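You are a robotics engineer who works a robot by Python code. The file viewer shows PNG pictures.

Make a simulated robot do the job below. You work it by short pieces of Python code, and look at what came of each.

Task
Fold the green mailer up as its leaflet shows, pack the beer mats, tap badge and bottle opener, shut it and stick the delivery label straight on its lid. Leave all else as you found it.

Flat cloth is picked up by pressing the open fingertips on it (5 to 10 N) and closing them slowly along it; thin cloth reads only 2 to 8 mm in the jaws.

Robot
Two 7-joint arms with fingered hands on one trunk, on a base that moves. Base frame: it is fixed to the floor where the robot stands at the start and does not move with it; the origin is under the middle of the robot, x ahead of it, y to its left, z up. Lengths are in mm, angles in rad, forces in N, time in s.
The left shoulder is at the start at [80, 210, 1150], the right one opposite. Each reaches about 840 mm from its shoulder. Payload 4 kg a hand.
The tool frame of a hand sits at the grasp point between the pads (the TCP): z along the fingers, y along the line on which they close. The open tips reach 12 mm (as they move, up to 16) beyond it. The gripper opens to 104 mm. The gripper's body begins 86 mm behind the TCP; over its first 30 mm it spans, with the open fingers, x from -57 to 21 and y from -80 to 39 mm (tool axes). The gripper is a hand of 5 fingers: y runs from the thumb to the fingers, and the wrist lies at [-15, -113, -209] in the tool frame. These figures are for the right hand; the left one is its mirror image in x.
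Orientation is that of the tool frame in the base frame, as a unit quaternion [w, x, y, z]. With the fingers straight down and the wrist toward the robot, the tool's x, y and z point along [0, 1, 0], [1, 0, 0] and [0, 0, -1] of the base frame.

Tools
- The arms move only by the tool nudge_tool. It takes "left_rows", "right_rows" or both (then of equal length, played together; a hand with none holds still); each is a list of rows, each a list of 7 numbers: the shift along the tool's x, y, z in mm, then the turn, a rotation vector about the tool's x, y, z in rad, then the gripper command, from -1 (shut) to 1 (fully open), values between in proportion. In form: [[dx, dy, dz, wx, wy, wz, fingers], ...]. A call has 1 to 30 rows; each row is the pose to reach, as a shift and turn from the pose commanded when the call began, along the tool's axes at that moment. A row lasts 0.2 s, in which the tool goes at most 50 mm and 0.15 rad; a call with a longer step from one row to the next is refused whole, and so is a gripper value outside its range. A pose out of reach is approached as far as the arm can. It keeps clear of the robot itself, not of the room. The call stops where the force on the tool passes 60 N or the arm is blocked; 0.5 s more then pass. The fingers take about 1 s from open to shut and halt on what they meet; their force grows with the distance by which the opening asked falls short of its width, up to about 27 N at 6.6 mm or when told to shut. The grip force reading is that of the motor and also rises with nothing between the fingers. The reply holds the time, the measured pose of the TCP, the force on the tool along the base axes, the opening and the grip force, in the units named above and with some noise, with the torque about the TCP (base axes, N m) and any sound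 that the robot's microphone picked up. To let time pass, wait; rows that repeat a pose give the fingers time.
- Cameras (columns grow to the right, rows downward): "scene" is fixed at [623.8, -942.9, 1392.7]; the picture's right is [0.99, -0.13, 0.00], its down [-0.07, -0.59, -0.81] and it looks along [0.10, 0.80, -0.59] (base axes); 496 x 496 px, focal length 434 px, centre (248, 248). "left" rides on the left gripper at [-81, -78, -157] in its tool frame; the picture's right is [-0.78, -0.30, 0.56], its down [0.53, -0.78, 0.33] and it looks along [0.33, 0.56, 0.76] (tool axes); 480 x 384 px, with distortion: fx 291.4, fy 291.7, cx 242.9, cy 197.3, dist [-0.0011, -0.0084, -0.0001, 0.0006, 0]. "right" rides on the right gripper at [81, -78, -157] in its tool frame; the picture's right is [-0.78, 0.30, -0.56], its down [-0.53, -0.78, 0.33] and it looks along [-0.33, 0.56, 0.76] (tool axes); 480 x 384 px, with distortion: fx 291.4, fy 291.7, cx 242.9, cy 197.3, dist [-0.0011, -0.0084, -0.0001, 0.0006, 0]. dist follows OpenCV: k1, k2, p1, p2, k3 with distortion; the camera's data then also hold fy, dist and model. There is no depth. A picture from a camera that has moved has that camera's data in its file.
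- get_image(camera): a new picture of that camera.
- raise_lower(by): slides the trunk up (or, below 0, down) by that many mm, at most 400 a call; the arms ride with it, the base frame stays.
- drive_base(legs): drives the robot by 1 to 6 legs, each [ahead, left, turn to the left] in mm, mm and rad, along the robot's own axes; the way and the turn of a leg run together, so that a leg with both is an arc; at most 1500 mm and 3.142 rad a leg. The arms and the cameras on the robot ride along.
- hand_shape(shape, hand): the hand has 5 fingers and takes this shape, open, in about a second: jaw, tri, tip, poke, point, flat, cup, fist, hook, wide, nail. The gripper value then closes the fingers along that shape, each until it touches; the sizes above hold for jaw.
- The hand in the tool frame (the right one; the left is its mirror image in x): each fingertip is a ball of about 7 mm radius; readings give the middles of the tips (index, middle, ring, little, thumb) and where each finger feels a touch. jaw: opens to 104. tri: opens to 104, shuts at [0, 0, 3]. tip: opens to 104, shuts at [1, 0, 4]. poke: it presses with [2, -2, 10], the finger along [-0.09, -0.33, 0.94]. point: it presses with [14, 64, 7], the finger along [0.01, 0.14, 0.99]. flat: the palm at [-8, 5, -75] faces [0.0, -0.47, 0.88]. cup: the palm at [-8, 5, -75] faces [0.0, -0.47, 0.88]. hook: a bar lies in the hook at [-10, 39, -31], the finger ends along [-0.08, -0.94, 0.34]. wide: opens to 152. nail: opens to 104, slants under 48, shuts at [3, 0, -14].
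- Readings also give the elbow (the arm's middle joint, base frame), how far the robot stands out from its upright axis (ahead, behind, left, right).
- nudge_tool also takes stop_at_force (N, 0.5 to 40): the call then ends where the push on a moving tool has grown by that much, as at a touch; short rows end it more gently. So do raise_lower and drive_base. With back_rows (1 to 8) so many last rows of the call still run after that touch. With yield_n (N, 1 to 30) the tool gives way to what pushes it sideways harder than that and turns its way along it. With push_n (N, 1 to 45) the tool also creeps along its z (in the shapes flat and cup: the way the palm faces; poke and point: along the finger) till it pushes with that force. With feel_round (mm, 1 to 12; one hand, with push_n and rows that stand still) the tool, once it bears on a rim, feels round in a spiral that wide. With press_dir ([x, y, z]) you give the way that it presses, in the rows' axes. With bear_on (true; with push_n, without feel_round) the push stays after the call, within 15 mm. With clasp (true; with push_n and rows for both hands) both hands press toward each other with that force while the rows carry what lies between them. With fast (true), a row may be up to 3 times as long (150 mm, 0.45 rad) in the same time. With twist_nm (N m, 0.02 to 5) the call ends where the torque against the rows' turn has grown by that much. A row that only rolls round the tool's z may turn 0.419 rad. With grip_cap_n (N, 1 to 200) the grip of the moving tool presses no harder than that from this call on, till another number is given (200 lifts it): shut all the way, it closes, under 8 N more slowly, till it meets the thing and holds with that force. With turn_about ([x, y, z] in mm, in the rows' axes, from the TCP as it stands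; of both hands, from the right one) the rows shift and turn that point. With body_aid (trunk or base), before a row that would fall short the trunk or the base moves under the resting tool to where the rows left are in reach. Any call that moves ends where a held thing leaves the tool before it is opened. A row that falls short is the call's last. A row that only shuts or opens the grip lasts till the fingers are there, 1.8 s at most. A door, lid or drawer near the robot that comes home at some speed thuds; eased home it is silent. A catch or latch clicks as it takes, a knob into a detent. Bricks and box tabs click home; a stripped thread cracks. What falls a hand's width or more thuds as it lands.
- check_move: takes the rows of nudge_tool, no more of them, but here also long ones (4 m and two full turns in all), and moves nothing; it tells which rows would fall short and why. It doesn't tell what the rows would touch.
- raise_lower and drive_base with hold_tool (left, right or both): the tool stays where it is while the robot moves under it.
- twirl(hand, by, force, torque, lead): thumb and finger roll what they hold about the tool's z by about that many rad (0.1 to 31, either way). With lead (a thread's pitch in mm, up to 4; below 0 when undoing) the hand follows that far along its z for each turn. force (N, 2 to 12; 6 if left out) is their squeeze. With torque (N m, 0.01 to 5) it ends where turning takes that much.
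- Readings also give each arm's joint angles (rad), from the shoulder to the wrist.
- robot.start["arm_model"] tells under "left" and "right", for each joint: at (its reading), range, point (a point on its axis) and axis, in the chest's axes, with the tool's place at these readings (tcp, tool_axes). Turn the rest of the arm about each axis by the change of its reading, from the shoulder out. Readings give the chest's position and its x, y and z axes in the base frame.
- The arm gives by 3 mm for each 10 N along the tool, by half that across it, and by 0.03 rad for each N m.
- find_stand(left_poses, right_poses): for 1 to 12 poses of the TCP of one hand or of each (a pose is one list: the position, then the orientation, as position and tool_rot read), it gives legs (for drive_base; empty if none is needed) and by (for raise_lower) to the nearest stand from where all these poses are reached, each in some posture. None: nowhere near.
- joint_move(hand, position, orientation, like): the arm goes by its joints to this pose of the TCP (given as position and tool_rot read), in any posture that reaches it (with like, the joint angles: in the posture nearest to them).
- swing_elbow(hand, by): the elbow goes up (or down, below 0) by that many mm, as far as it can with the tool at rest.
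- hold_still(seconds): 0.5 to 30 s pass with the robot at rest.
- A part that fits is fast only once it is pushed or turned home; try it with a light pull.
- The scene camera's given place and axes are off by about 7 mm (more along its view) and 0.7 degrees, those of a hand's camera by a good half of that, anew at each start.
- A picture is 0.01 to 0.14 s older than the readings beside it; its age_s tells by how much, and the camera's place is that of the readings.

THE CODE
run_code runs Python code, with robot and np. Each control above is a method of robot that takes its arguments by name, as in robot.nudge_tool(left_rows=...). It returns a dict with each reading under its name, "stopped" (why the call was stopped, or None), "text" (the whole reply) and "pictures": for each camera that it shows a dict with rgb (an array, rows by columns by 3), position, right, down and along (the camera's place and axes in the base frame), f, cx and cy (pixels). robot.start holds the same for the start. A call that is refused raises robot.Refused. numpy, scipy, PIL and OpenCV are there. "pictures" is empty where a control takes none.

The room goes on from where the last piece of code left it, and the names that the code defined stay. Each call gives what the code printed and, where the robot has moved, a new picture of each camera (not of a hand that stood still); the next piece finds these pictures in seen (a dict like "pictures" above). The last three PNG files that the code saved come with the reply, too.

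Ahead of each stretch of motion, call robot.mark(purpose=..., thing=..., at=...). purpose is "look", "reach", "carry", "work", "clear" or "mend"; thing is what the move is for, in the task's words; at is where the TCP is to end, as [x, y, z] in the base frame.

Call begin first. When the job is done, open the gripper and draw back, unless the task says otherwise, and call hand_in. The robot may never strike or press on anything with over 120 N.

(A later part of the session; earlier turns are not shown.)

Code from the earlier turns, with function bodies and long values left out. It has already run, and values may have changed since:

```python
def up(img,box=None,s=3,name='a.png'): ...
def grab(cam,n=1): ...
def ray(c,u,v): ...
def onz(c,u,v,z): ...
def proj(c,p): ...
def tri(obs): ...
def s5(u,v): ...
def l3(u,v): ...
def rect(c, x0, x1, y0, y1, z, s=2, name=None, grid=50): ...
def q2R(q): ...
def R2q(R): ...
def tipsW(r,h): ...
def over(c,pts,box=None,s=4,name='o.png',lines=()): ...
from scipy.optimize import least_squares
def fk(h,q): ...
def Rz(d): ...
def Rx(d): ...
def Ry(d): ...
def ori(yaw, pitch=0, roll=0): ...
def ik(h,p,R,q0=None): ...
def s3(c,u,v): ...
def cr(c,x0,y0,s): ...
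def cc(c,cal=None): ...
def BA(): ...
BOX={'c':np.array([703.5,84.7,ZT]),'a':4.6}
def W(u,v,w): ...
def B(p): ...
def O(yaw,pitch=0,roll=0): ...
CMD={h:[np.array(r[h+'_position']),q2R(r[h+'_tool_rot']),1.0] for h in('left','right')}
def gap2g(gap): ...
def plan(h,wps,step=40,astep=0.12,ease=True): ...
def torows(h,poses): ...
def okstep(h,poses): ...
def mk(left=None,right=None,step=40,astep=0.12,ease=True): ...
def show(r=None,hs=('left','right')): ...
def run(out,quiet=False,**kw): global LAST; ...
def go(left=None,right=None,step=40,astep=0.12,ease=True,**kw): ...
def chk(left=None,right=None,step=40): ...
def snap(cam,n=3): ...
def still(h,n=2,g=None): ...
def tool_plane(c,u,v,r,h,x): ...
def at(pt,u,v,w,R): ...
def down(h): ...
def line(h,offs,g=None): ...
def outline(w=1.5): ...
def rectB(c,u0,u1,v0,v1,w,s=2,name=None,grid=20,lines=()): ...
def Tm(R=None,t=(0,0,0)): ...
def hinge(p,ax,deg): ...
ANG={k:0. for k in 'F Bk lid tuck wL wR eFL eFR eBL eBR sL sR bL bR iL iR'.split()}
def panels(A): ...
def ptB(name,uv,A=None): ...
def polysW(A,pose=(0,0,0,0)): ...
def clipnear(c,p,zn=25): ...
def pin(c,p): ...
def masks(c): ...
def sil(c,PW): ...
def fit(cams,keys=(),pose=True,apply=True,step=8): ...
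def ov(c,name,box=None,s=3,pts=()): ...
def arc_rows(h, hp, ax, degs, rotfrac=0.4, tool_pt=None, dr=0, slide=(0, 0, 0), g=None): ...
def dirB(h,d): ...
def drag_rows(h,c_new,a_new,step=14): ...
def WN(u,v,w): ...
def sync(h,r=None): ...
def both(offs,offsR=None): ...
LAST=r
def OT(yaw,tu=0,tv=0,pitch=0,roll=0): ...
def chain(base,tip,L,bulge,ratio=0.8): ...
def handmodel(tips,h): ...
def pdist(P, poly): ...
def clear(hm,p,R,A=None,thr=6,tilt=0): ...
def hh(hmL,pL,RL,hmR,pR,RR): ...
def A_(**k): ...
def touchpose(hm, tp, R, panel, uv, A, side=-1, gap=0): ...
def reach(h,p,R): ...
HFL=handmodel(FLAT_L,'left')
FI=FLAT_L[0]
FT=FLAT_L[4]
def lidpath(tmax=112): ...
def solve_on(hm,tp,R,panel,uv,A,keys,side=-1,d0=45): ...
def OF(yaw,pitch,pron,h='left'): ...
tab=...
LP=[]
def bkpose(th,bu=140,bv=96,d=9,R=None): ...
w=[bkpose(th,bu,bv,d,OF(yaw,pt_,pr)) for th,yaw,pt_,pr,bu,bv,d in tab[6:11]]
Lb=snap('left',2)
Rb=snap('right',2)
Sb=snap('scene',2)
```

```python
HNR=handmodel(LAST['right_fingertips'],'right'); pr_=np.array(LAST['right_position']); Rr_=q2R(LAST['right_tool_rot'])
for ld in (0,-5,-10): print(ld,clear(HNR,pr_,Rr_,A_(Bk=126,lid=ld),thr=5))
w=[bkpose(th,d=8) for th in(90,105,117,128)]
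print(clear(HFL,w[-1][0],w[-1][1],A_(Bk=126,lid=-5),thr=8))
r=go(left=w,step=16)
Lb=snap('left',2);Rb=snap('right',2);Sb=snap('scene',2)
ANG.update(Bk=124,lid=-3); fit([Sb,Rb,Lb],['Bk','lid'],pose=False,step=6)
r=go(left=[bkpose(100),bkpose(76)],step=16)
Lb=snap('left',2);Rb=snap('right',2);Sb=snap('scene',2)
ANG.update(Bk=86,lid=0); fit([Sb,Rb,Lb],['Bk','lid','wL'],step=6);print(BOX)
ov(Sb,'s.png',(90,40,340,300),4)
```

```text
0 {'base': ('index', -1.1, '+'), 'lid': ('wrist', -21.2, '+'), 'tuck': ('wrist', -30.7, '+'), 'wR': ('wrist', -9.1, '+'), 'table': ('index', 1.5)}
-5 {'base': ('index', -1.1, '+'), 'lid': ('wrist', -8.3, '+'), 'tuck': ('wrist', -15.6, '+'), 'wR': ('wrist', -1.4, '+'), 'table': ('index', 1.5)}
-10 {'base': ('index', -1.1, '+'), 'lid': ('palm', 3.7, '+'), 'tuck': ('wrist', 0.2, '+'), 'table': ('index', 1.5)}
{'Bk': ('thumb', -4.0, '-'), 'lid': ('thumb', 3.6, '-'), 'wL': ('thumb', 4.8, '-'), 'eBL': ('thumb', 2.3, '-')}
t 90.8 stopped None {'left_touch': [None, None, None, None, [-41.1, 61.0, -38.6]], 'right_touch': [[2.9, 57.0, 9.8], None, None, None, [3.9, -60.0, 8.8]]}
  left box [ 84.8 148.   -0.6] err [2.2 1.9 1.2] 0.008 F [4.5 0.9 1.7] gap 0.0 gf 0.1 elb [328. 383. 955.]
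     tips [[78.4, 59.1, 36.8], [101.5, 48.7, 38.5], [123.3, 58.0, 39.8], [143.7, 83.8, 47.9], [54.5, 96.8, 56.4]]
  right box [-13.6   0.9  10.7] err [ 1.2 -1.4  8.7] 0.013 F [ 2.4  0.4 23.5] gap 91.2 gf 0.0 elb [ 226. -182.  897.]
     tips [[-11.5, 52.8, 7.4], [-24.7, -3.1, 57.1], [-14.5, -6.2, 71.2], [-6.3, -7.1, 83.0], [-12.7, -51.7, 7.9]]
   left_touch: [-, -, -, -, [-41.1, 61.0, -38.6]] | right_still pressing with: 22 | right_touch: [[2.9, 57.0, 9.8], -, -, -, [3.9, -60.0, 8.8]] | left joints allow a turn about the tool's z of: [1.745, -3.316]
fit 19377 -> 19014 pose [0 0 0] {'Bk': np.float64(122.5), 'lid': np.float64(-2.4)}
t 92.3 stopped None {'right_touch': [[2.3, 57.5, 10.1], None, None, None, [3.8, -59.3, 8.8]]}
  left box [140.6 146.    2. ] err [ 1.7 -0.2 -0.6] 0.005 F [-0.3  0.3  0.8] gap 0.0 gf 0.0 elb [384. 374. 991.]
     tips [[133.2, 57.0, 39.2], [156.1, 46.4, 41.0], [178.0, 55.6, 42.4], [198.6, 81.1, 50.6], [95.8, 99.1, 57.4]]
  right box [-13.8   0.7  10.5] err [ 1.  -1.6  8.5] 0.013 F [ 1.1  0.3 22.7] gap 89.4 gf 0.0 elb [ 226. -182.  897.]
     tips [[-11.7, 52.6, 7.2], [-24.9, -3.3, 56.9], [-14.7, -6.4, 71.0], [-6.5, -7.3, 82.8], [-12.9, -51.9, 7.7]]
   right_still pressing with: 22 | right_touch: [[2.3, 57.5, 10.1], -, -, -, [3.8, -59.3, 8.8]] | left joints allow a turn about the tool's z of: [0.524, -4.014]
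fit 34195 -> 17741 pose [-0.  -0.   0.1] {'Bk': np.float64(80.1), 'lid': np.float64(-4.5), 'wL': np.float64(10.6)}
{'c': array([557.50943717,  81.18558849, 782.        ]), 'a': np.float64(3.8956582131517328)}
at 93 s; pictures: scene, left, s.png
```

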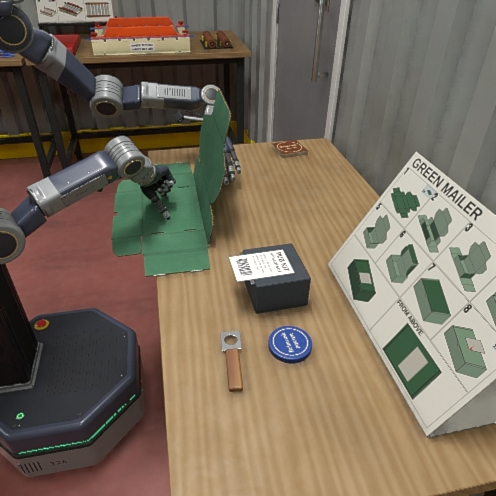

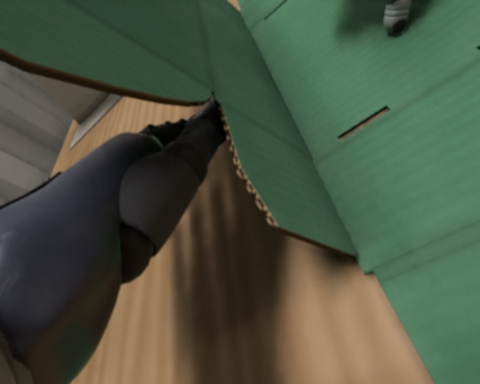

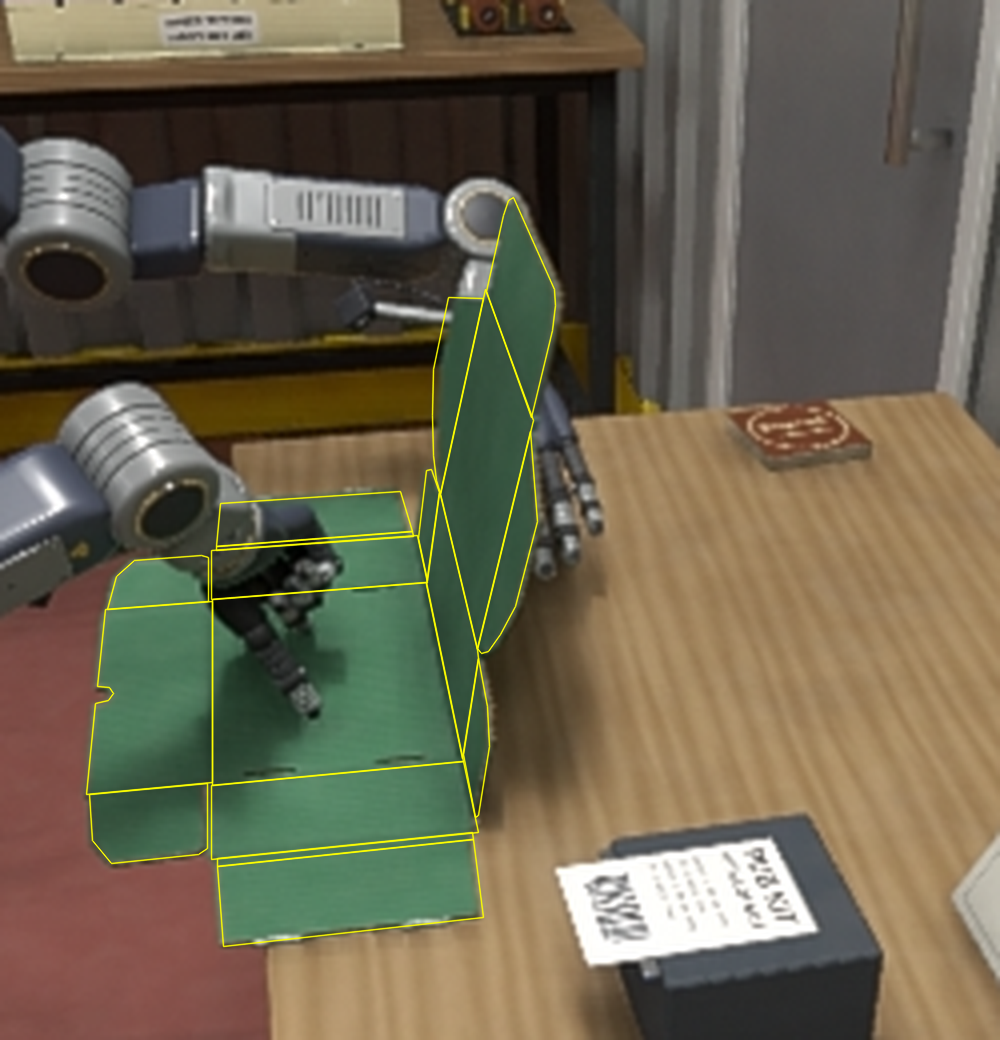

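```python
def bk2(th,rot,bu=141):
    R=Rz(BOX['a'])@Ry(-rot)@Rz(-BOX['a'])@OF(-87,10,0); return bkpose(th,bu=bu,d=8,R=R)
w=[bk2(100,3),bk2(118,10),bk2(131,17),bk2(141,22)]
print(clear(HFL,w[-1][0],w[-1][1],A_(Bk=135,lid=-14,wL=6),thr=12),reach('left',*w[-1][:2]))
print(clear(HNR,pr_,Rr_,A_(Bk=135,lid=-16),thr=5))
r=go(left=w,step=16)
Lb=snap('left',2);Rb=snap('right',2);Sb=snap('scene',2)
ANG.update(Bk=133,lid=-12); fit([Sb,Rb,Lb],['Bk','lid'],pose=False,step=6)
ov(Sb,'s.png',(90,40,340,300),4)
```

```text
{'Bk': ('thumb', -8.5, '-'), 'lid': ('thumb', -0.9, '-'), 'wL': ('thumb', 0.3, '-'), 'eBL': ('thumb', -3.0, '-')} (0, np.float64(0.78), [264.0, 393.0, 938.0])
{'base': ('index', -1.1, '+'), 'lid': ('wrist', -14.3, '+'), 'tuck': ('wrist', -20.3, '+'), 'wR': ('wrist', -4.4, '+'), 'table': ('index', 1.5)}
t 94.3 stopped None {'left_touch': [None, None, None, None, [-37.3, 55.2, -43.1]], 'right_touch': [[3.4, 57.8, 10.2], None, None, None, [3.4, -60.2, 8.4]]}
  left box [ 92.  149.5  10.7] err [3.2 3.4 2.2] 0.018 F [7.7 2.8 6.3] gap 0.0 gf 0.0 elb [269. 355. 922.]
     tips [[71.9, 60.6, 45.1], [93.2, 50.6, 54.2], [112.9, 60.1, 63.5], [128.7, 86.0, 78.3], [44.6, 97.6, 53.3]]
  right box [-14.    2.2  11.2] err [ 0.7 -0.2  9.2] 0.013 F [ 0.4 -0.4 21.4] gap 89.2 gf 0.0 elb [ 226. -178.  897.]
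     tips [[-11.8, 54.1, 7.9], [-25.1, -1.8, 57.6], [-14.9, -4.9, 71.7], [-6.7, -5.8, 83.5], [-13.2, -50.4, 8.4]]
   left_touch: [-, -, -, -, [-37.3, 55.2, -43.1]] | right_still pressing with: 22 | right_touch: [[3.4, 57.8, 10.2], -, -, -, [3.4, -60.2, 8.4]] | left joints allow a turn about the tool's z of: [3.491, -2.967]
fit 27256 -> 19027 pose [0 0 0] {'Bk': np.float64(127.0), 'lid': np.float64(-10.2)}
at 94 s; pictures: scene, left, s.png
```

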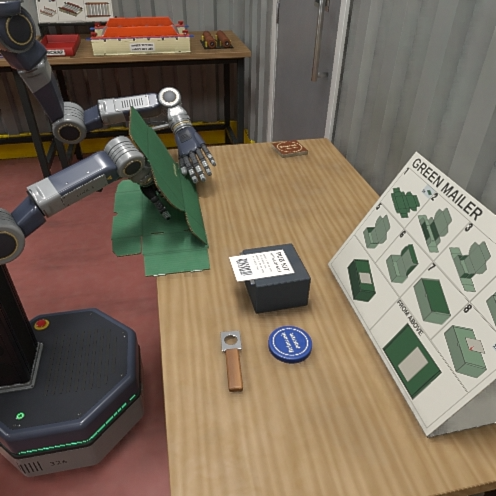

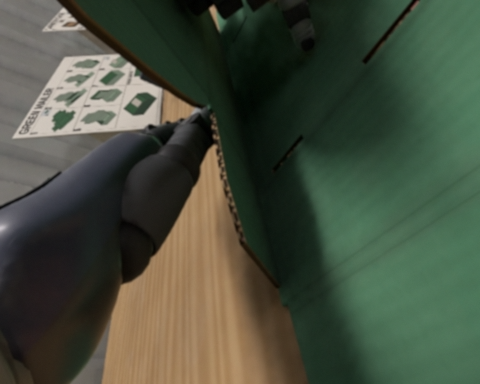

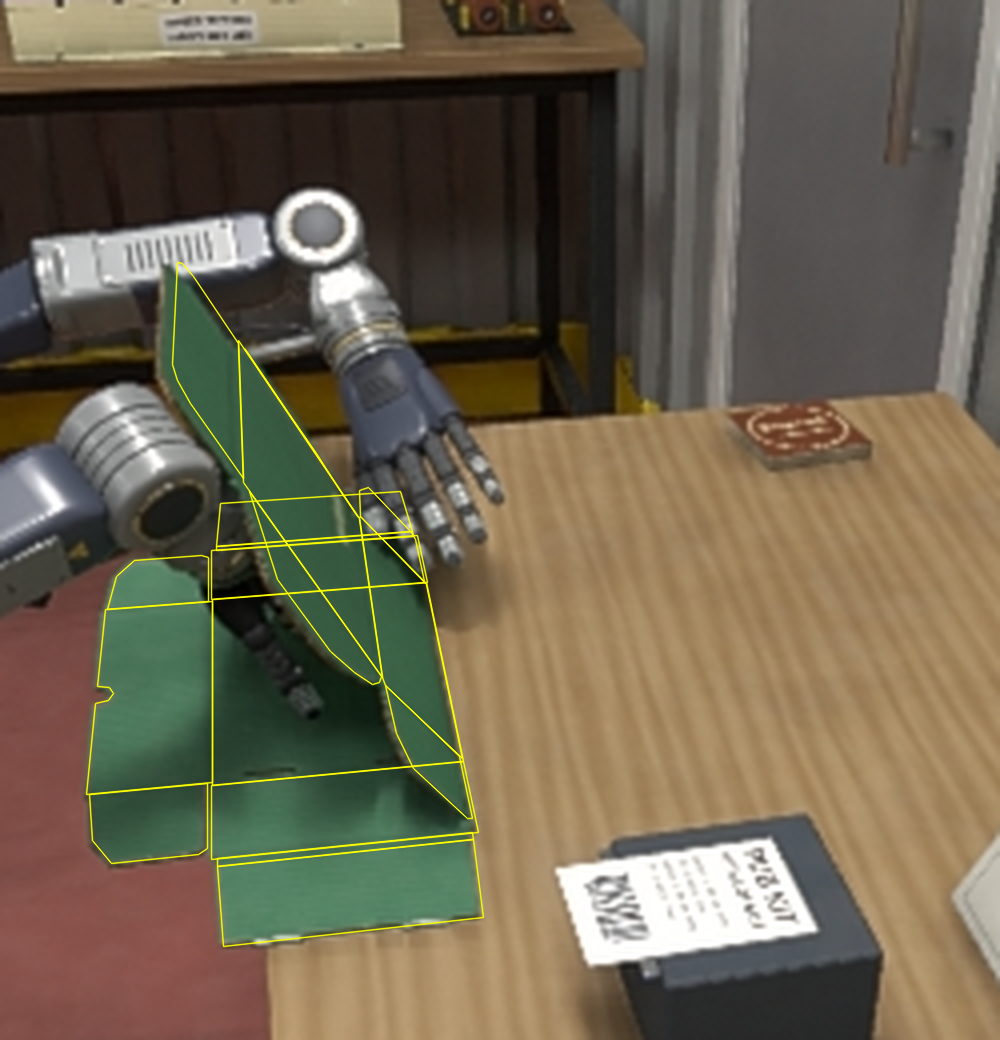

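```python
sync('left')
Rb0=OF(-88,10,0)
w=[bk2(112,8),bk2(88,0),bkpose(72,bv=120,d=10),(at(FI,108,166,34,Rb0),Rb0,1.0)]
robot.mark(purpose='reach',thing='back left ear',at=w[-1][0].tolist())
r=go(left=w,step=24)
Lb=snap('left',2);Rb=snap('right',2);Sb=snap('scene',2)
ANG.update(Bk=82,lid=-4,wL=6); fit([Sb,Rb,Lb],['Bk','lid','wL','wR','tuck'],step=5);print(BOX)
ov(Sb,'s.png',(90,40,340,300),4);ov(Lb,'l.png',None,2)
print(LAST['left_fingertips'])
```

```text
t 96.8 stopped None {'right_touch': [[2.5, 58.5, 9.5], None, None, None, [3.9, -58.9, 9.8]]}
  left box [117.3 253.1  -1.9] err [ 0.8 -1.6  0.9] 0.017 F [-0.1 -0.3 -0.4] gap 96.1 gf 0.1 elb [ 368.  412. 1001.]
     tips [[106.9, 161.8, 38.2], [130.3, 152.7, 35.8], [152.4, 161.3, 37.4], [173.5, 186.2, 46.1], [77.9, 204.7, 53.3]]
  right box [-13.9   0.3  11. ] err [ 0.9 -2.1  9. ] 0.019 F [ 0.9 -0.2 21.6] gap 88.8 gf 0.1 elb [ 229. -180.  897.]
     tips [[-12.2, 53.8, 7.3], [-25.1, -3.4, 57.4], [-14.8, -6.5, 71.5], [-6.6, -7.2, 83.3], [-14.3, -53.0, 8.4]]
   right_still pressing with: 22 | right_touch: [[2.5, 58.5, 9.5], -, -, -, [3.9, -58.9, 9.8]] | left joints allow a turn about the tool's z of: [0.524, -4.363]
fit 24728 -> 18329 pose [-1.2 -1.2  0.4] {'Bk': np.float64(86.6), 'lid': np.float64(-0.4), 'wL': np.float64(7.8), 'wR': np.float64(2.4), 'tuck': np.float64(0.1)}
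{'c': array([556.4394989 ,  79.91991114, 782.        ]), 'a': np.float64(4.3153117009098905)}
[[-12.4, 96.3, -24.9], [10.8, 105.5, -20.8], [33.1, 97.8, -23.6], [54.9, 75.1, -36.0], [-40.2, 55.8, -47.1]]
at 97 s; pictures: scene, left, s.png, l.png
```

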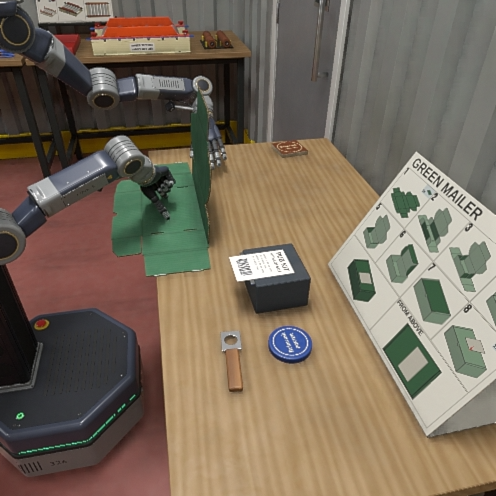

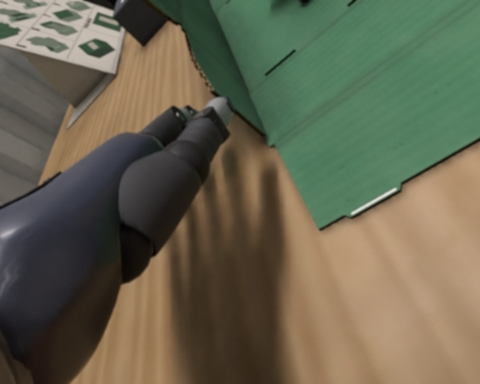

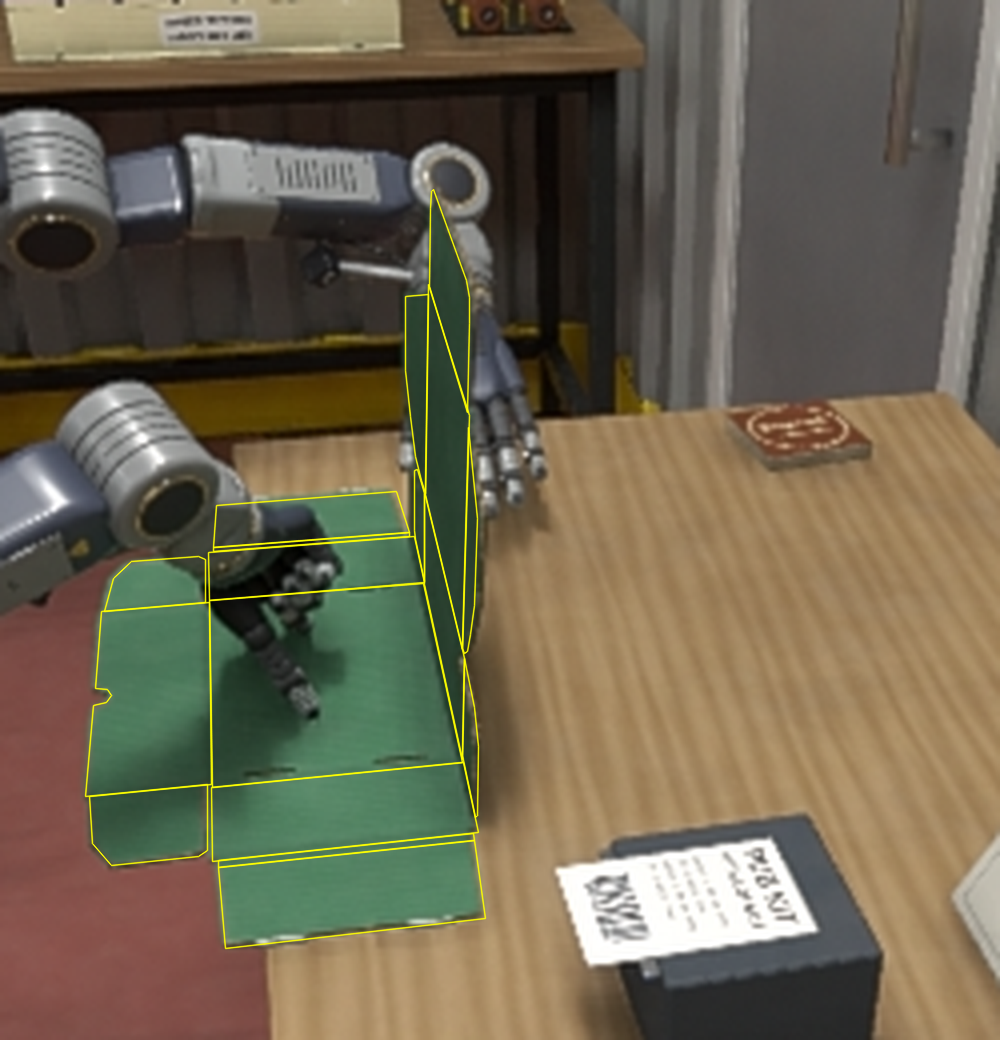

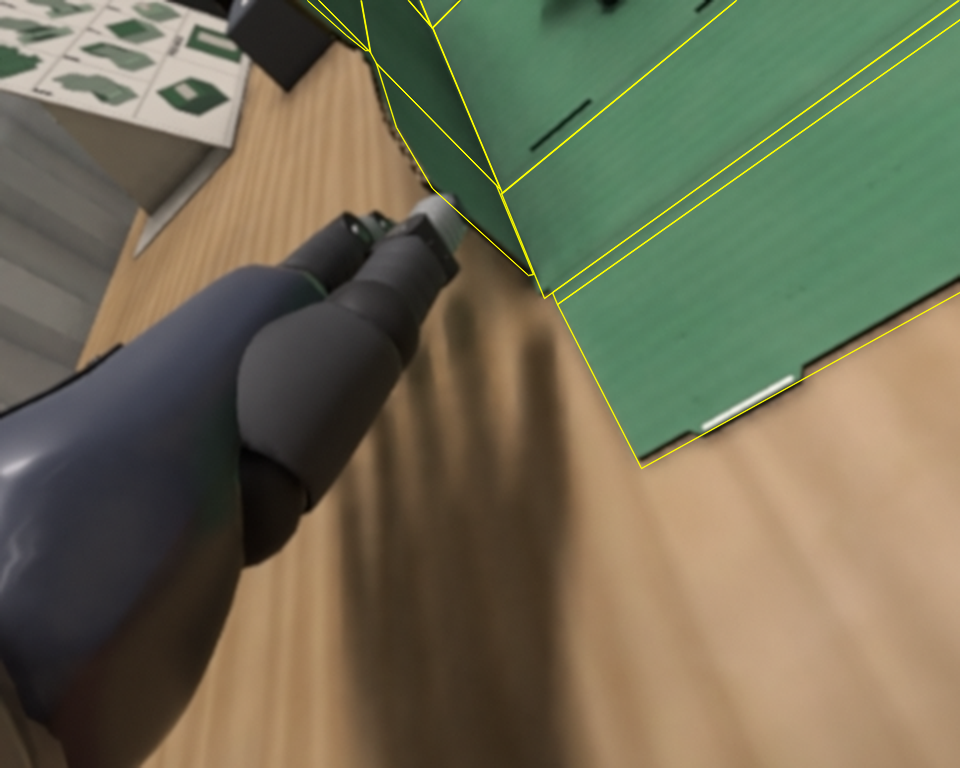

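```python
FLAT_L=np.array([[-11.9,95,-23],[10.8,105.5,-20],[33.1,97.8,-23.6],[54.9,75.1,-36.0],[-40.3,56,-47.1]]); HFL=handmodel(FLAT_L,'left'); FI,FM,FT=FLAT_L[0],FLAT_L[1],FLAT_L[4]
def earpath(h,hm,tp,name,tab,hgt=28,show_=True):
    out=[]; s=1 if name[2]=='L' else -1; f=1 if name[1]=='B' else -1
    for ph,R,dist in tab:
        A=A_(**{name:ph}); p,d=solve_on(hm,tp,R,name,(f*(77+hgt),s*(115.5+dist)),A,(name,),d0=40); out.append((p,R,CMD[h][2]))
        if show_: print(ph,d,np.round(B(p+R@tp)),clear(hm,p,R,A,thr=9),reach(h,p,R)[:2])
    return out
tab=[(ph,OF(y,pt_,0),ds) for ph,y,pt_,ds in [(0,-92,10,52),(25,-90,10,52),(50,-84,8,54),(75,-74,6,56),(100,-58,4,57),(120,-44,2,57),(138,-34,0,57)]]
w=earpath('left',HFL,FI,'eBL',tab)
HNR=handmodel(LAST['right_fingertips'],'right'); pr_=np.array(LAST['right_position']); Rr_=q2R(LAST['right_tool_rot'])
print(hh(HFL,w[-1][0],w[-1][1],HNR,pr_,Rr_),clear(HNR,pr_,Rr_,A_(eBL=138),thr=20))
```

```text
0 10.0 [ 89. 168.  27.] {'eBL': ('indexM', -0.4, '-')} (0, np.float64(0.49))
25 9.0 [ 65. 166.  29.] {'eBL': ('index', -0.3, '-')} (0, np.float64(0.5))
50 9.0 [ 43. 157.  30.] {'eBL': ('index', -0.3, '-')} (0, np.float64(0.53))
75 9.0 [ 27. 139.  31.] {'eBL': ('index', -0.3, '-')} (0, np.float64(0.55))
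100 10.0 [ 21. 115.  31.] {'eBL': ('middle', -0.7, '-')} (0, np.float64(0.38))
120 13.0 [23. 98. 31.] {'eBL': ('middle', -0.3, '-')} (0, np.float64(0.54))
138 16.0 [29. 84. 31.] {'eBL': ('middle', -0.6, '-')} (0, np.float64(0.56))
('thumb', 'indexM', 17) {'base': ('index', -0.8, '+'), 'table': ('index', 1.8)}
at 97 s; pictures: none, as the robot has not moved
```

```python
sync('left')
tab=[(ph,OF(y,pt_,0),ds) for ph,y,pt_,ds in [(0,-90,10,52),(25,-89,10,52),(50,-84,8,53),(75,-75,6,54),(100,-62,4,53),(120,-51,2,52),(138,-43,0,51)]]
w=earpath('left',HFL,FI,'eBL',tab,show_=False); print(hh(HFL,w[-1][0],w[-1][1],HNR,pr_,Rr_),clear(HFL,w[-1][0],w[-1][1],A_(eBL=138),thr=9))
robot.mark(purpose='work',thing='fold the back left ear in',at=w[-1][0].tolist())
r=go(left=w,step=20); assert not r['stopped']
Lb=snap('left',2);Rb=snap('right',2);Sb=snap('scene',2)
ov_A=dict(ANG); ANG.update(eBL=134); fit([Sb,Rb,Lb],['eBL','Bk'],pose=False,step=6)
ov(Lb,'l0.png',None,2)
R=OF(-46,2,0)
w=[(at(FI,14,112,33,R),R,1.0),(at(FI,-5,160,40,R),R,1.0)]
robot.mark(purpose='clear',thing='back left ear',at=w[-1][0].tolist())
r=go(left=w,step=24)
Lb=snap('left',2);Rb=snap('right',2);Sb=snap('scene',2)
ANG.update(eBL=88,Bk=86); fit([Sb,Rb,Lb],['eBL','Bk'],pose=False,step=6)
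ov(Lb,'l.png',None,2);ov(Rb,'r.png',None,2)
```

```text
('thumb', 'indexM', 30) {'eBL': ('middle', -0.3, '-')}
t 99.7 stopped None {'left_touch': [None, [7.4, 115.0, -19.1], None, None, None], 'right_touch': [[2.7, 58.6, 8.6], None, None, None, [3.0, -60.2, 9.2]]}
  left box [-32.6 164.6   8.6] err [-1.1  0.   0.7] 0.007 F [-0.4  1.9  1. ] gap 0.1 gf 0.1 elb [173. 199. 906.]
     tips [[28.8, 94.0, 29.7], [51.9, 100.6, 27.8], [61.7, 122.7, 32.3], [59.7, 154.1, 44.8], [-18.9, 97.2, 55.7]]
  right box [-13.8   1.6  11.2] err [-0.1 -2.1  9.2] 0.016 F [-0.2 -1.4 22.9] gap 90.8 gf 0.0 elb [ 228. -178.  896.]
     tips [[-11.5, 55.2, 7.7], [-24.9, -2.1, 57.6], [-14.7, -5.3, 71.7], [-6.5, -6.1, 83.5], [-13.2, -51.0, 8.8]]
   left_touch: [-, [7.4, 115.0, -19.1], -, -, -] | right_still pressing with: 22 | right_touch: [[2.7, 58.6, 8.6], -, -, -, [3.0, -60.2, 9.2]] | left joints allow a turn about the tool's z of: [3.316, -2.618]
fit 24778 -> 20059 pose [0 0 0] {'eBL': np.float64(155.4), 'Bk': np.float64(80.5)}
t 101.8 stopped None {'right_touch': [[3.0, 58.1, 9.0], None, None, None, [2.9, -59.9, 8.8]]}
  left box [-61.1 235.7  13.2] err [ 0.8 -0.2 -0.5] 0.003 F [ 0.3 -0.8  0.6] gap 0.1 gf 0.1 elb [189. 214. 899.]
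     tips [[-4.5, 162.2, 37.3], [20.8, 167.3, 35.2], [30.0, 189.0, 40.2], [29.6, 220.7, 51.9], [-51.9, 168.6, 61.6]]
  right box [-13.4   1.4  10.6] err [ 0.3 -2.3  8.6] 0.012 F [ 0.2 -0.7 22. ] gap 90.9 gf 0.2 elb [ 229. -179.  896.]
     tips [[-11.1, 53.8, 7.0], [-24.6, -2.6, 57.0], [-14.5, -5.8, 71.1], [-6.3, -6.8, 82.9], [-12.8, -51.2, 7.9]]
   right_still pressing with: 22 | right_touch: [[3.0, 58.1, 9.0], -, -, -, [2.9, -59.9, 8.8]] | left joints allow a turn about the tool's z of: [3.316, -1.745]
fit 22957 -> 18046 pose [0 0 0] {'eBL': np.float64(86.8), 'Bk': np.float64(80.2)}
at 102 s; pictures: scene, left, l0.png, l.png, r.png
```

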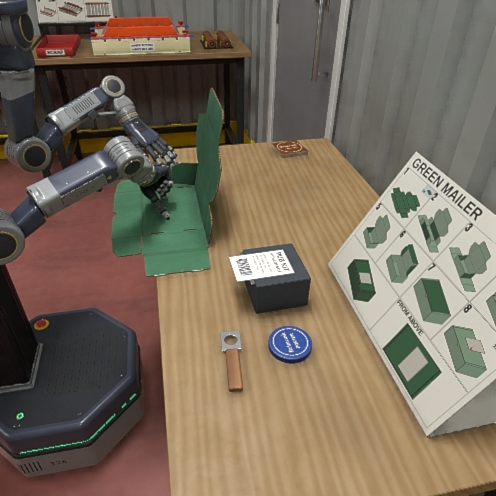

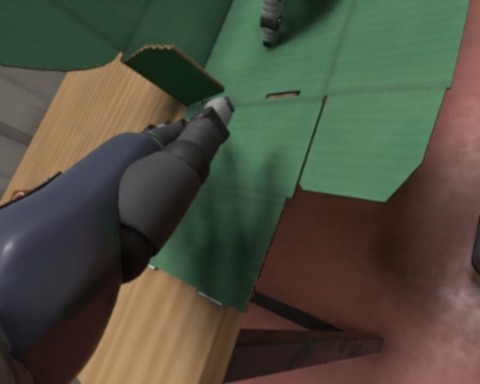

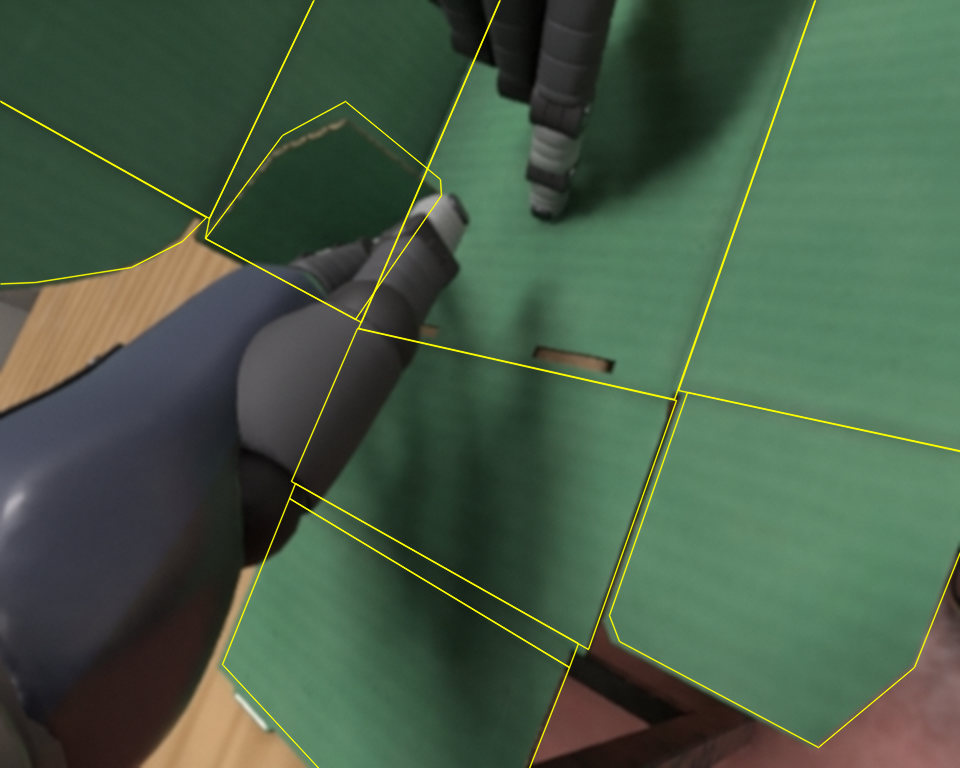

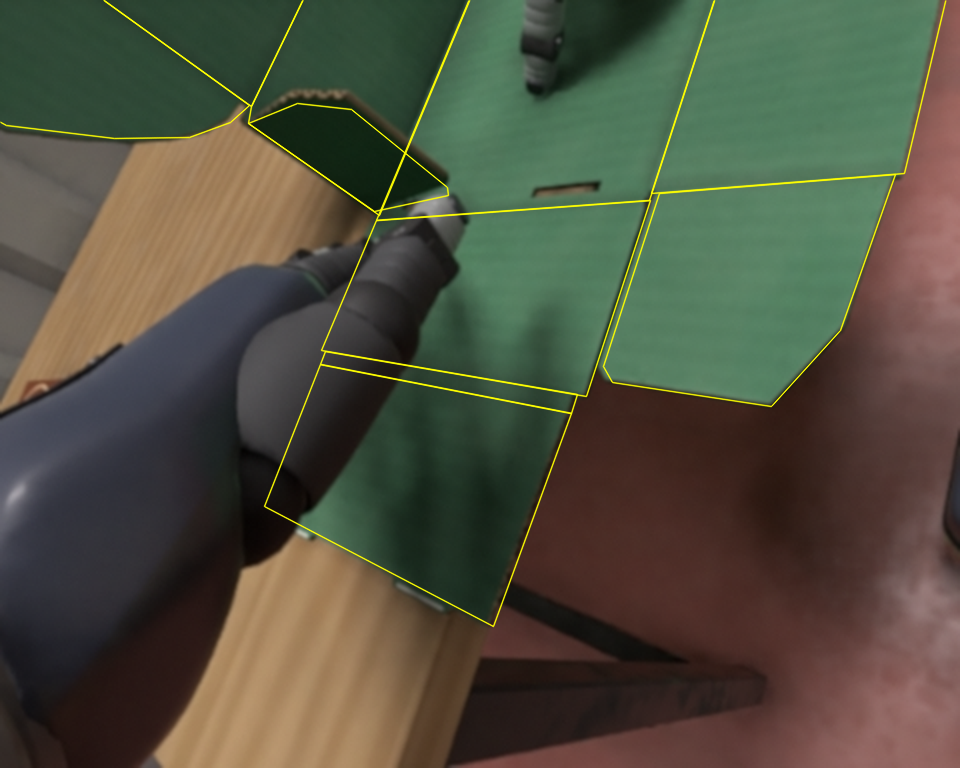

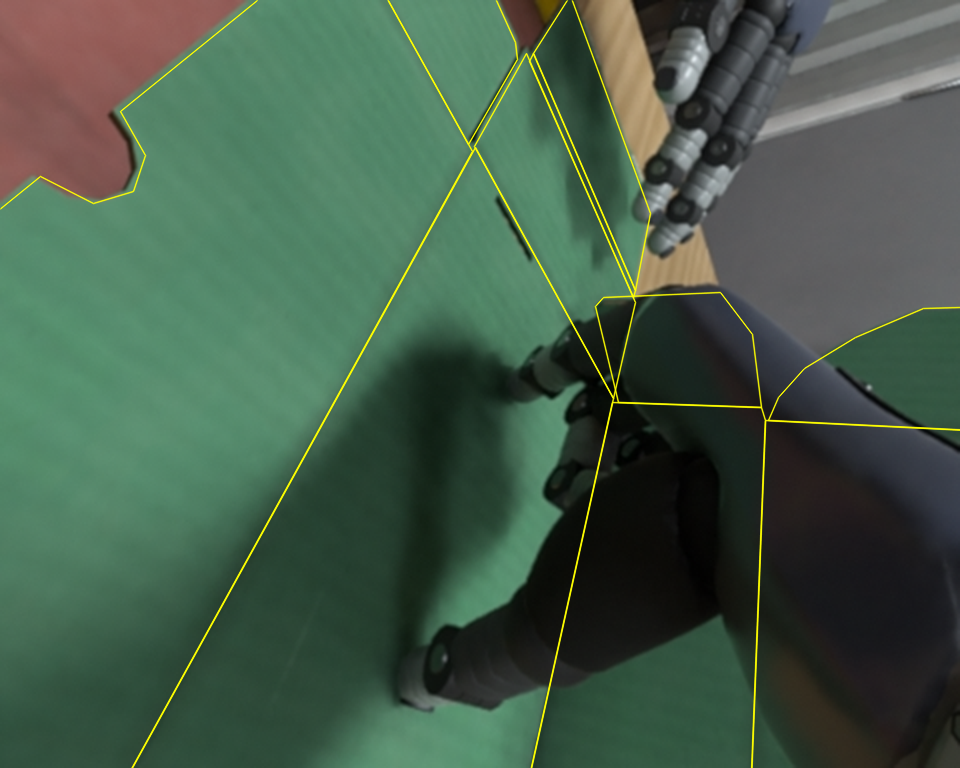

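```python
def fitp(obs,keys,pose=False,apply=True):
    n=3 if pose else 0
    def f(x):
        A=dict(ANG);A.update({k:ANG[k]+v for k,v in zip(keys,x[n:])}); r=[]
        for (c,u,v),pn,uv in obs:
            q=ptB(pn,uv,A)+[0,0,0.5]
            if pose: q=Rz(x[2])@q+[x[0],x[1],0]
            r+=list(proj(cc(c),W(*q))-[u,v])
        return np.r_[r,x*0.01]
    s=least_squares(f,np.zeros(n+len(keys))); print({k:round(ANG[k]+v,1) for k,v in zip(keys,s.x[n:])},np.round(s.x[:n],1),'res',np.round(s.fun[:2*len(obs)],1))
    if apply:
        for k,v in zip(keys,s.x[n:]): ANG[k]+=v
        if pose: BOX['c']=W(s.x[0],s.x[1],0);BOX['a']+=s.x[2]
l_=cr(Lb,0,0,2)
fitp([(l_(346,96),'eBL',(134,188)),(l_(446,178),'eBL',(85,188)),(l_(291,94),'eBL',(146,164)),(l_(243,119),'eBL',(150,115.5))],['eBL','Bk'])
fit([Sb,Lb],['lid','wL','wR'],pose=False,step=4)
Rh2=OT(88,-4); ph2=W(24,-30,10)
print('hold',clear(HNR,ph2,Rh2,A_(F=138),thr=25))
def wallpath(tab,vv=62):
    out=[]
    for th,yaw,pt_,rad in tab:
        A=A_(F=th); R=OF(yaw,pt_,0); p,d=solve_on(HFL,FM,R,'F',(-77-rad,vv),A,('F','eFL'),d0=60); out.append((p,R,1.0))
        print(th,d,np.round(B(p+R@FM)),clear(HFL,p,R,A,thr=10),reach('left',p,R),hh(HFL,p,R,HNR,ph2,Rh2))
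    return out
w=wallpath([(0,-40,26,52),(20,-38,24,54),(45,-35,18,56),(70,-32,12,58),(95,-30,6,60),(120,-28,0,60),(140,-28,-4,60)])
```

```text
{'eBL': np.float64(89.9), 'Bk': np.float64(78.0)} [] res [-0.1  0.5 -0.7 -1.3  1.3  1.2  2.   3.2]
fit 18629 -> 17503 pose [0 0 0] {'lid': np.float64(2.6), 'wL': np.float64(7.7), 'wR': np.float64(2.5)}
hold {'base': ('index', -1.9, '+'), 'Bk': ('littleP', 12.1, '+'), 'lid': ('palm', 7.1, '+'), 'wR': ('wrist', 19.2, '+'), 'table': ('index', 0.7)}
0 19.0 [-129.   62.  -19.] {'F': ('ringM', 1.1, '-'), 'eFL': ('littleM', -0.1, '-')} (0, np.float64(0.35), [5.0, 137.0, 1001.0]) ('ring', 'index', 146)
20 12.0 [-132.   62.    7.] {'F': ('ring', 0.1, '-'), 'eFL': ('littleM', -0.9, '-')} (0, np.float64(0.26), [0.0, 113.0, 1023.0]) ('middle', 'indexM', 145)
45 14.0 [-126.   62.   30.] {'F': ('ring', -0.2, '-'), 'eFL': ('little', 2.3, '-')} (0, np.float64(0.15), [-17.0, 107.0, 1052.0]) ('middle', 'indexM', 138)
70 14.0 [-110.   62.   50.] {'F': ('ring', -0.5, '-'), 'eFL': ('little', 5.9, '-')} (0, np.float64(0.11), [-65.0, 216.0, 1061.0]) ('middle', 'indexM', 122)
95 13.0 [-85.  62.  61.] {'F': ('ring', -0.2, '-')} (0, np.float64(0.22), [-43.0, 282.0, 1022.0]) ('middle', 'indexP', 98)
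120 10.0 [-56.  62.  57.] {'F': ('ring', -0.7, '-')} (0, np.float64(0.22), [6.0, 269.0, 968.0]) ('middle', 'indexP', 72)
140 9.0 [-37.  62.  45.] {'F': ('middle', -0.3, '-')} (0, np.float64(0.27), [42.0, 232.0, 942.0]) ('middle', 'indexM', 55)
at 102 s; pictures: none, as the robot has not moved
```

```python
sync('left');sync('right')
wF=wallpath([(0,-44,12,54),(20,-43,10,55),(45,-42,6,56),(70,-40,2,58),(95,-38,-3,59),(120,-36,-8,59),(141,-35,-12,59)],vv=50)
R0_=wF[0][1]; q0=B(wF[0][0]+R0_@FM)
Lw=[(at(FM,-90,135,48,OF(-46,5,0)),OF(-46,5,0),1.0),(at(FM,-182,86,22,R0_),R0_,1.0),(at(FM,-180,82,-18,R0_),R0_,1.0),(at(FM,-160,68,q0[2]-5,R0_),R0_,1.0),(at(FM,q0[0],q0[1],q0[2]-4,R0_),R0_,1.0)]
Rw=[(W(-12,-2,20),None,None),(W(18,-26,22),OT(88,2),None),(W(24,-30,14),Rh2,None)]
o=mk(Lw,Rw,step=34)
for (p,R,g),(p2,R2,g2) in zip(o['left'],o['right']): print(np.round(B(p+R@FM)),clear(HFL,p,R,thr=6),clear(HNR,p2,R2,thr=3))
chk(Lw+wF,Rw)
```

```text
0 38.0 [-131.   50.  -38.] {'F': ('littleM', 3.1, '-'), 'eFL': ('littleP', -0.4, '-')} (0, np.float64(0.31), [-25.0, 187.0, 1010.0]) ('ring', 'index', 145)
20 28.0 [-138.   50.   -8.] {'F': ('littleM', -0.8, '-'), 'eFL': ('littleM', -0.8, '-')} (0, np.float64(0.23), [-25.0, 147.0, 1030.0]) ('ring', 'index', 147)
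45 22.0 [-132.   50.   24.] {'F': ('little', -0.4, '-'), 'eFL': ('little', 1.0, '-')} (0, np.float64(0.2), [-48.0, 196.0, 1039.0]) ('ring', 'indexM', 138)
70 18.0 [-114.   50.   48.] {'F': ('little', -0.8, '-'), 'eFL': ('little', 5.1, '-')} (0, np.float64(0.21), [-41.0, 232.0, 1019.0]) ('ring', 'indexM', 121)
95 16.0 [-88.  50.  60.] {'F': ('ring', -0.7, '-'), 'eFL': ('little', 9.8, '-')} (0, np.float64(0.17), [3.0, 267.0, 970.0]) ('middle', 'indexP', 97)
120 13.0 [-59.  50.  58.] {'F': ('ring', -0.3, '-')} (0, np.float64(0.22), [60.0, 213.0, 934.0]) ('middle', 'indexP', 70)
141 9.0 [-37.  50.  44.] {'F': ('ring', -0.9, '-')} (0, np.float64(0.31), [102.0, 211.0, 916.0]) ('middle', 'indexM', 50)
[  2. 164.  40.] {} {'base': ('thumb', 2.7, '+')}
[-31. 156.  44.] {} {}
[-63. 145.  46.] {} {}
[-93. 134.  48.] {} {}
[-128.  118.   47.] {} {}
[-162.  100.   39.] {} {}
[-181.   87.   26.] {} {}
[-181.   84.   -3.] {} {}
[-172.   76.  -35.] {} {}
[-147.   59.  -43.] {} {}
[-131.   50.  -42.] {'eFL': ('littleP', 2.5, '-')} {'base': ('index', 2.1, '+')}
15 rows: every row is in reach
left fingertips at the last pose, as now bent (base frame): [[494.0, 113.0, 830.0], [515.0, 126.0, 826.0], [520.0, 149.0, 832.0], [514.0, 178.0, 849.0], [452.0, 104.0, 863.0]]
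right fingertips at the last pose, as now bent (base frame): [[578.0, 105.0, 787.0], [593.0, 48.0, 836.0], [610.0, 46.0, 843.0], [623.0, 45.0, 849.0], [582.0, 0.0, 787.0]]
at 102 s; pictures: scene
```

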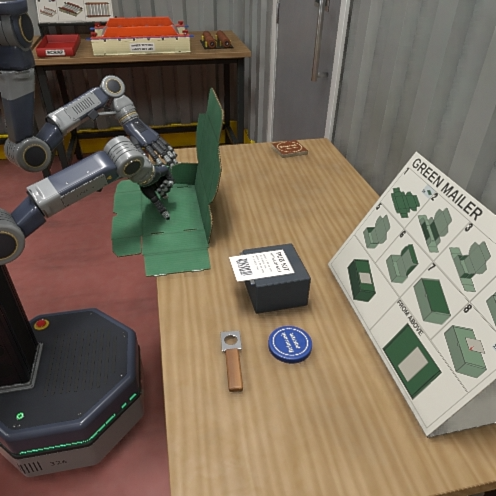

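```python
def wallpath(tab,vv=62):
    out=[]
    for th,yaw,pt_,pr,rad in tab:
        A=A_(F=th); R=OF(yaw,pt_,pr); p,d=solve_on(HFL,FM,R,'F',(-77-rad,vv),A,('F','eFL'),d0=60); out.append((p,R,1.0))
        print(th,d,np.round(B(p+R@FM)),clear(HFL,p,R,A,thr=7),reach('left',p,R)[:2])
    return out
wF=wallpath([(0,-40,12,-16,54),(20,-39,10,-16,55),(45,-38,6,-14,56),(70,-36,2,-10,58),(95,-34,-3,-6,59),(120,-32,-8,-2,60),(143,-32,-12,0,60)],vv=42)
R0_=wF[0][1]; q0=B(wF[0][0]+R0_@FM)
Lw=[(at(FM,-90,135,52,OF(-44,5,-5)),OF(-44,5,-5),1.0),(at(FM,-183,82,34,R0_),R0_,1.0),(at(FM,-184,78,-8,R0_),R0_,1.0),(at(FM,-162,62,q0[2]-5,R0_),R0_,1.0),(at(FM,q0[0],q0[1],q0[2]-5,R0_),R0_,1.0)]
o=mk(Lw,Rw,step=34)
print([clear(HFL,p,R,thr=6) for p,R,g in o['left']])
robot.mark(purpose='reach',thing='under the front wall',at=Lw[-1][0].tolist())
r=run(o); assert not r['stopped']
robot.mark(purpose='work',thing='hold the mailer base down',at=ph2.tolist())
r=run(still('right',5),push_n=18,bear_on=True,press_dir=down('right'),quiet=True)
Lb=snap('left',2);Rb=snap('right',2);Sb=snap('scene',2)
fit([Sb,Rb,Lb],['Bk','F'],step=4);show()
ov(Sb,'s.png',(60,40,340,300),4);ov(Lb,'l.png',None,2)
```

```text
0 24.0 [-131.   42.  -24.] {'F': ('middleM', -0.2, '-'), 'eFL': ('littleM', 1.9, '-')} (0, np.float64(0.24))
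20 14.0 [-133.   42.    6.] {'F': ('ringM', -0.8, '-'), 'eFL': ('littleM', 3.3, '-')} (0, np.float64(0.17))
45 11.0 [-124.   42.   32.] {'F': ('ring', -0.2, '-'), 'eFL': ('littleM', 6.9, '-')} (0, np.float64(0.17))
70 13.0 [-109.   42.   50.] {'F': ('ring', -0.6, '-')} (0, np.float64(0.21))
95 13.0 [-85.  42.  60.] {'F': ('ring', -0.8, '-')} (0, np.float64(0.17))
120 11.0 [-57.  42.  57.] {'F': ('ring', -0.8, '-')} (0, np.float64(0.22))
143 9.0 [-34.  42.  43.] {'F': ('middle', -0.3, '-')} (0, np.float64(0.32))
[{}, {}, {}, {}, {}, {}, {}, {}, {}, {}, {}, {'F': ('littleM', 4.2, '-'), 'eFL': ('littleM', 5.6, '-')}]
t 105.4 stopped None {'right_touch': [None, None, None, None, [-4.8, -57.0, 8.7]]}
  left box [-228.2   78.6  -65. ] err [-2.2  0.   0. ] 0.006 F [-0.3 -0.3  0. ] gap 0.1 gf 0.0 elb [ 142.   12. 1033.]
     tips [[-154.2, 29.6, -25.0], [-132.9, 40.7, -28.6], [-128.2, 64.8, -32.8], [-136.5, 97.5, -30.4], [-202.4, 32.5, -0.6]]
  right box [ 20.6 -29.4  11.6] err [-3.4  0.4 -2.4] 0.019 F [-2.3  2.3  5.4] gap 89.2 gf 0.1 elb [ 375. -229.  939.]
     tips [[22.4, 24.7, 8.6], [33.7, -34.1, 57.4], [49.5, -37.9, 64.6], [62.4, -39.2, 70.8], [18.3, -81.9, 8.5]]
   right_touch: [-, -, -, -, [-4.8, -57.0, 8.7]] | left joints allow a turn about the tool's z of: [0.0, -0.524] | right joints allow a turn about the tool's z of: [2.618, -2.269]
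fit 18218 -> 17636 pose [-0.2  0.7  0.5] {'Bk': np.float64(77.9), 'F': np.float64(1.0)}
t 106.7 stopped None {'right_touch': [[2.8, 57.5, 8.6], None, None, None, [-4.6, -59.2, 8.7]]}
  left box [-227.3   81.8  -65.1] err [-2.4  1.8 -0.1] 0.006 F [0.9 0.6 0.1] gap 0.1 gf 0.0 elb [ 140.    9. 1032.]
     tips [[-153.8, 32.2, -25.1], [-131.4, 43.4, -28.6], [-127.4, 67.2, -32.9], [-135.5, 100.0, -30.5], [-201.9, 35.5, -0.7]]
  right box [ 22.4 -29.1   9.8] err [-0.1  0.5  5.3] 0.0 F [-1.8  3.3 17.9] gap 87.8 gf 0.2 elb [ 374. -226.  937.]
     tips [[24.5, 25.0, 6.7], [35.2, -33.7, 55.7], [50.9, -37.6, 63.0], [63.8, -39.0, 69.3], [20.2, -83.4, 6.9]]
   left_mean force: [-0.22, 0.06, 0.11] | right_mean force: [-1.69, 2.16, 14.85] | right_still pressing with: 18 | right_touch: [[2.8, 57.5, 8.6], -, -, -, [-4.6, -59.2, 8.7]] | right joints allow a turn about the tool's z of: [2.618, -2.269]
at 107 s; pictures: scene, right, left, s.png, l.png
```

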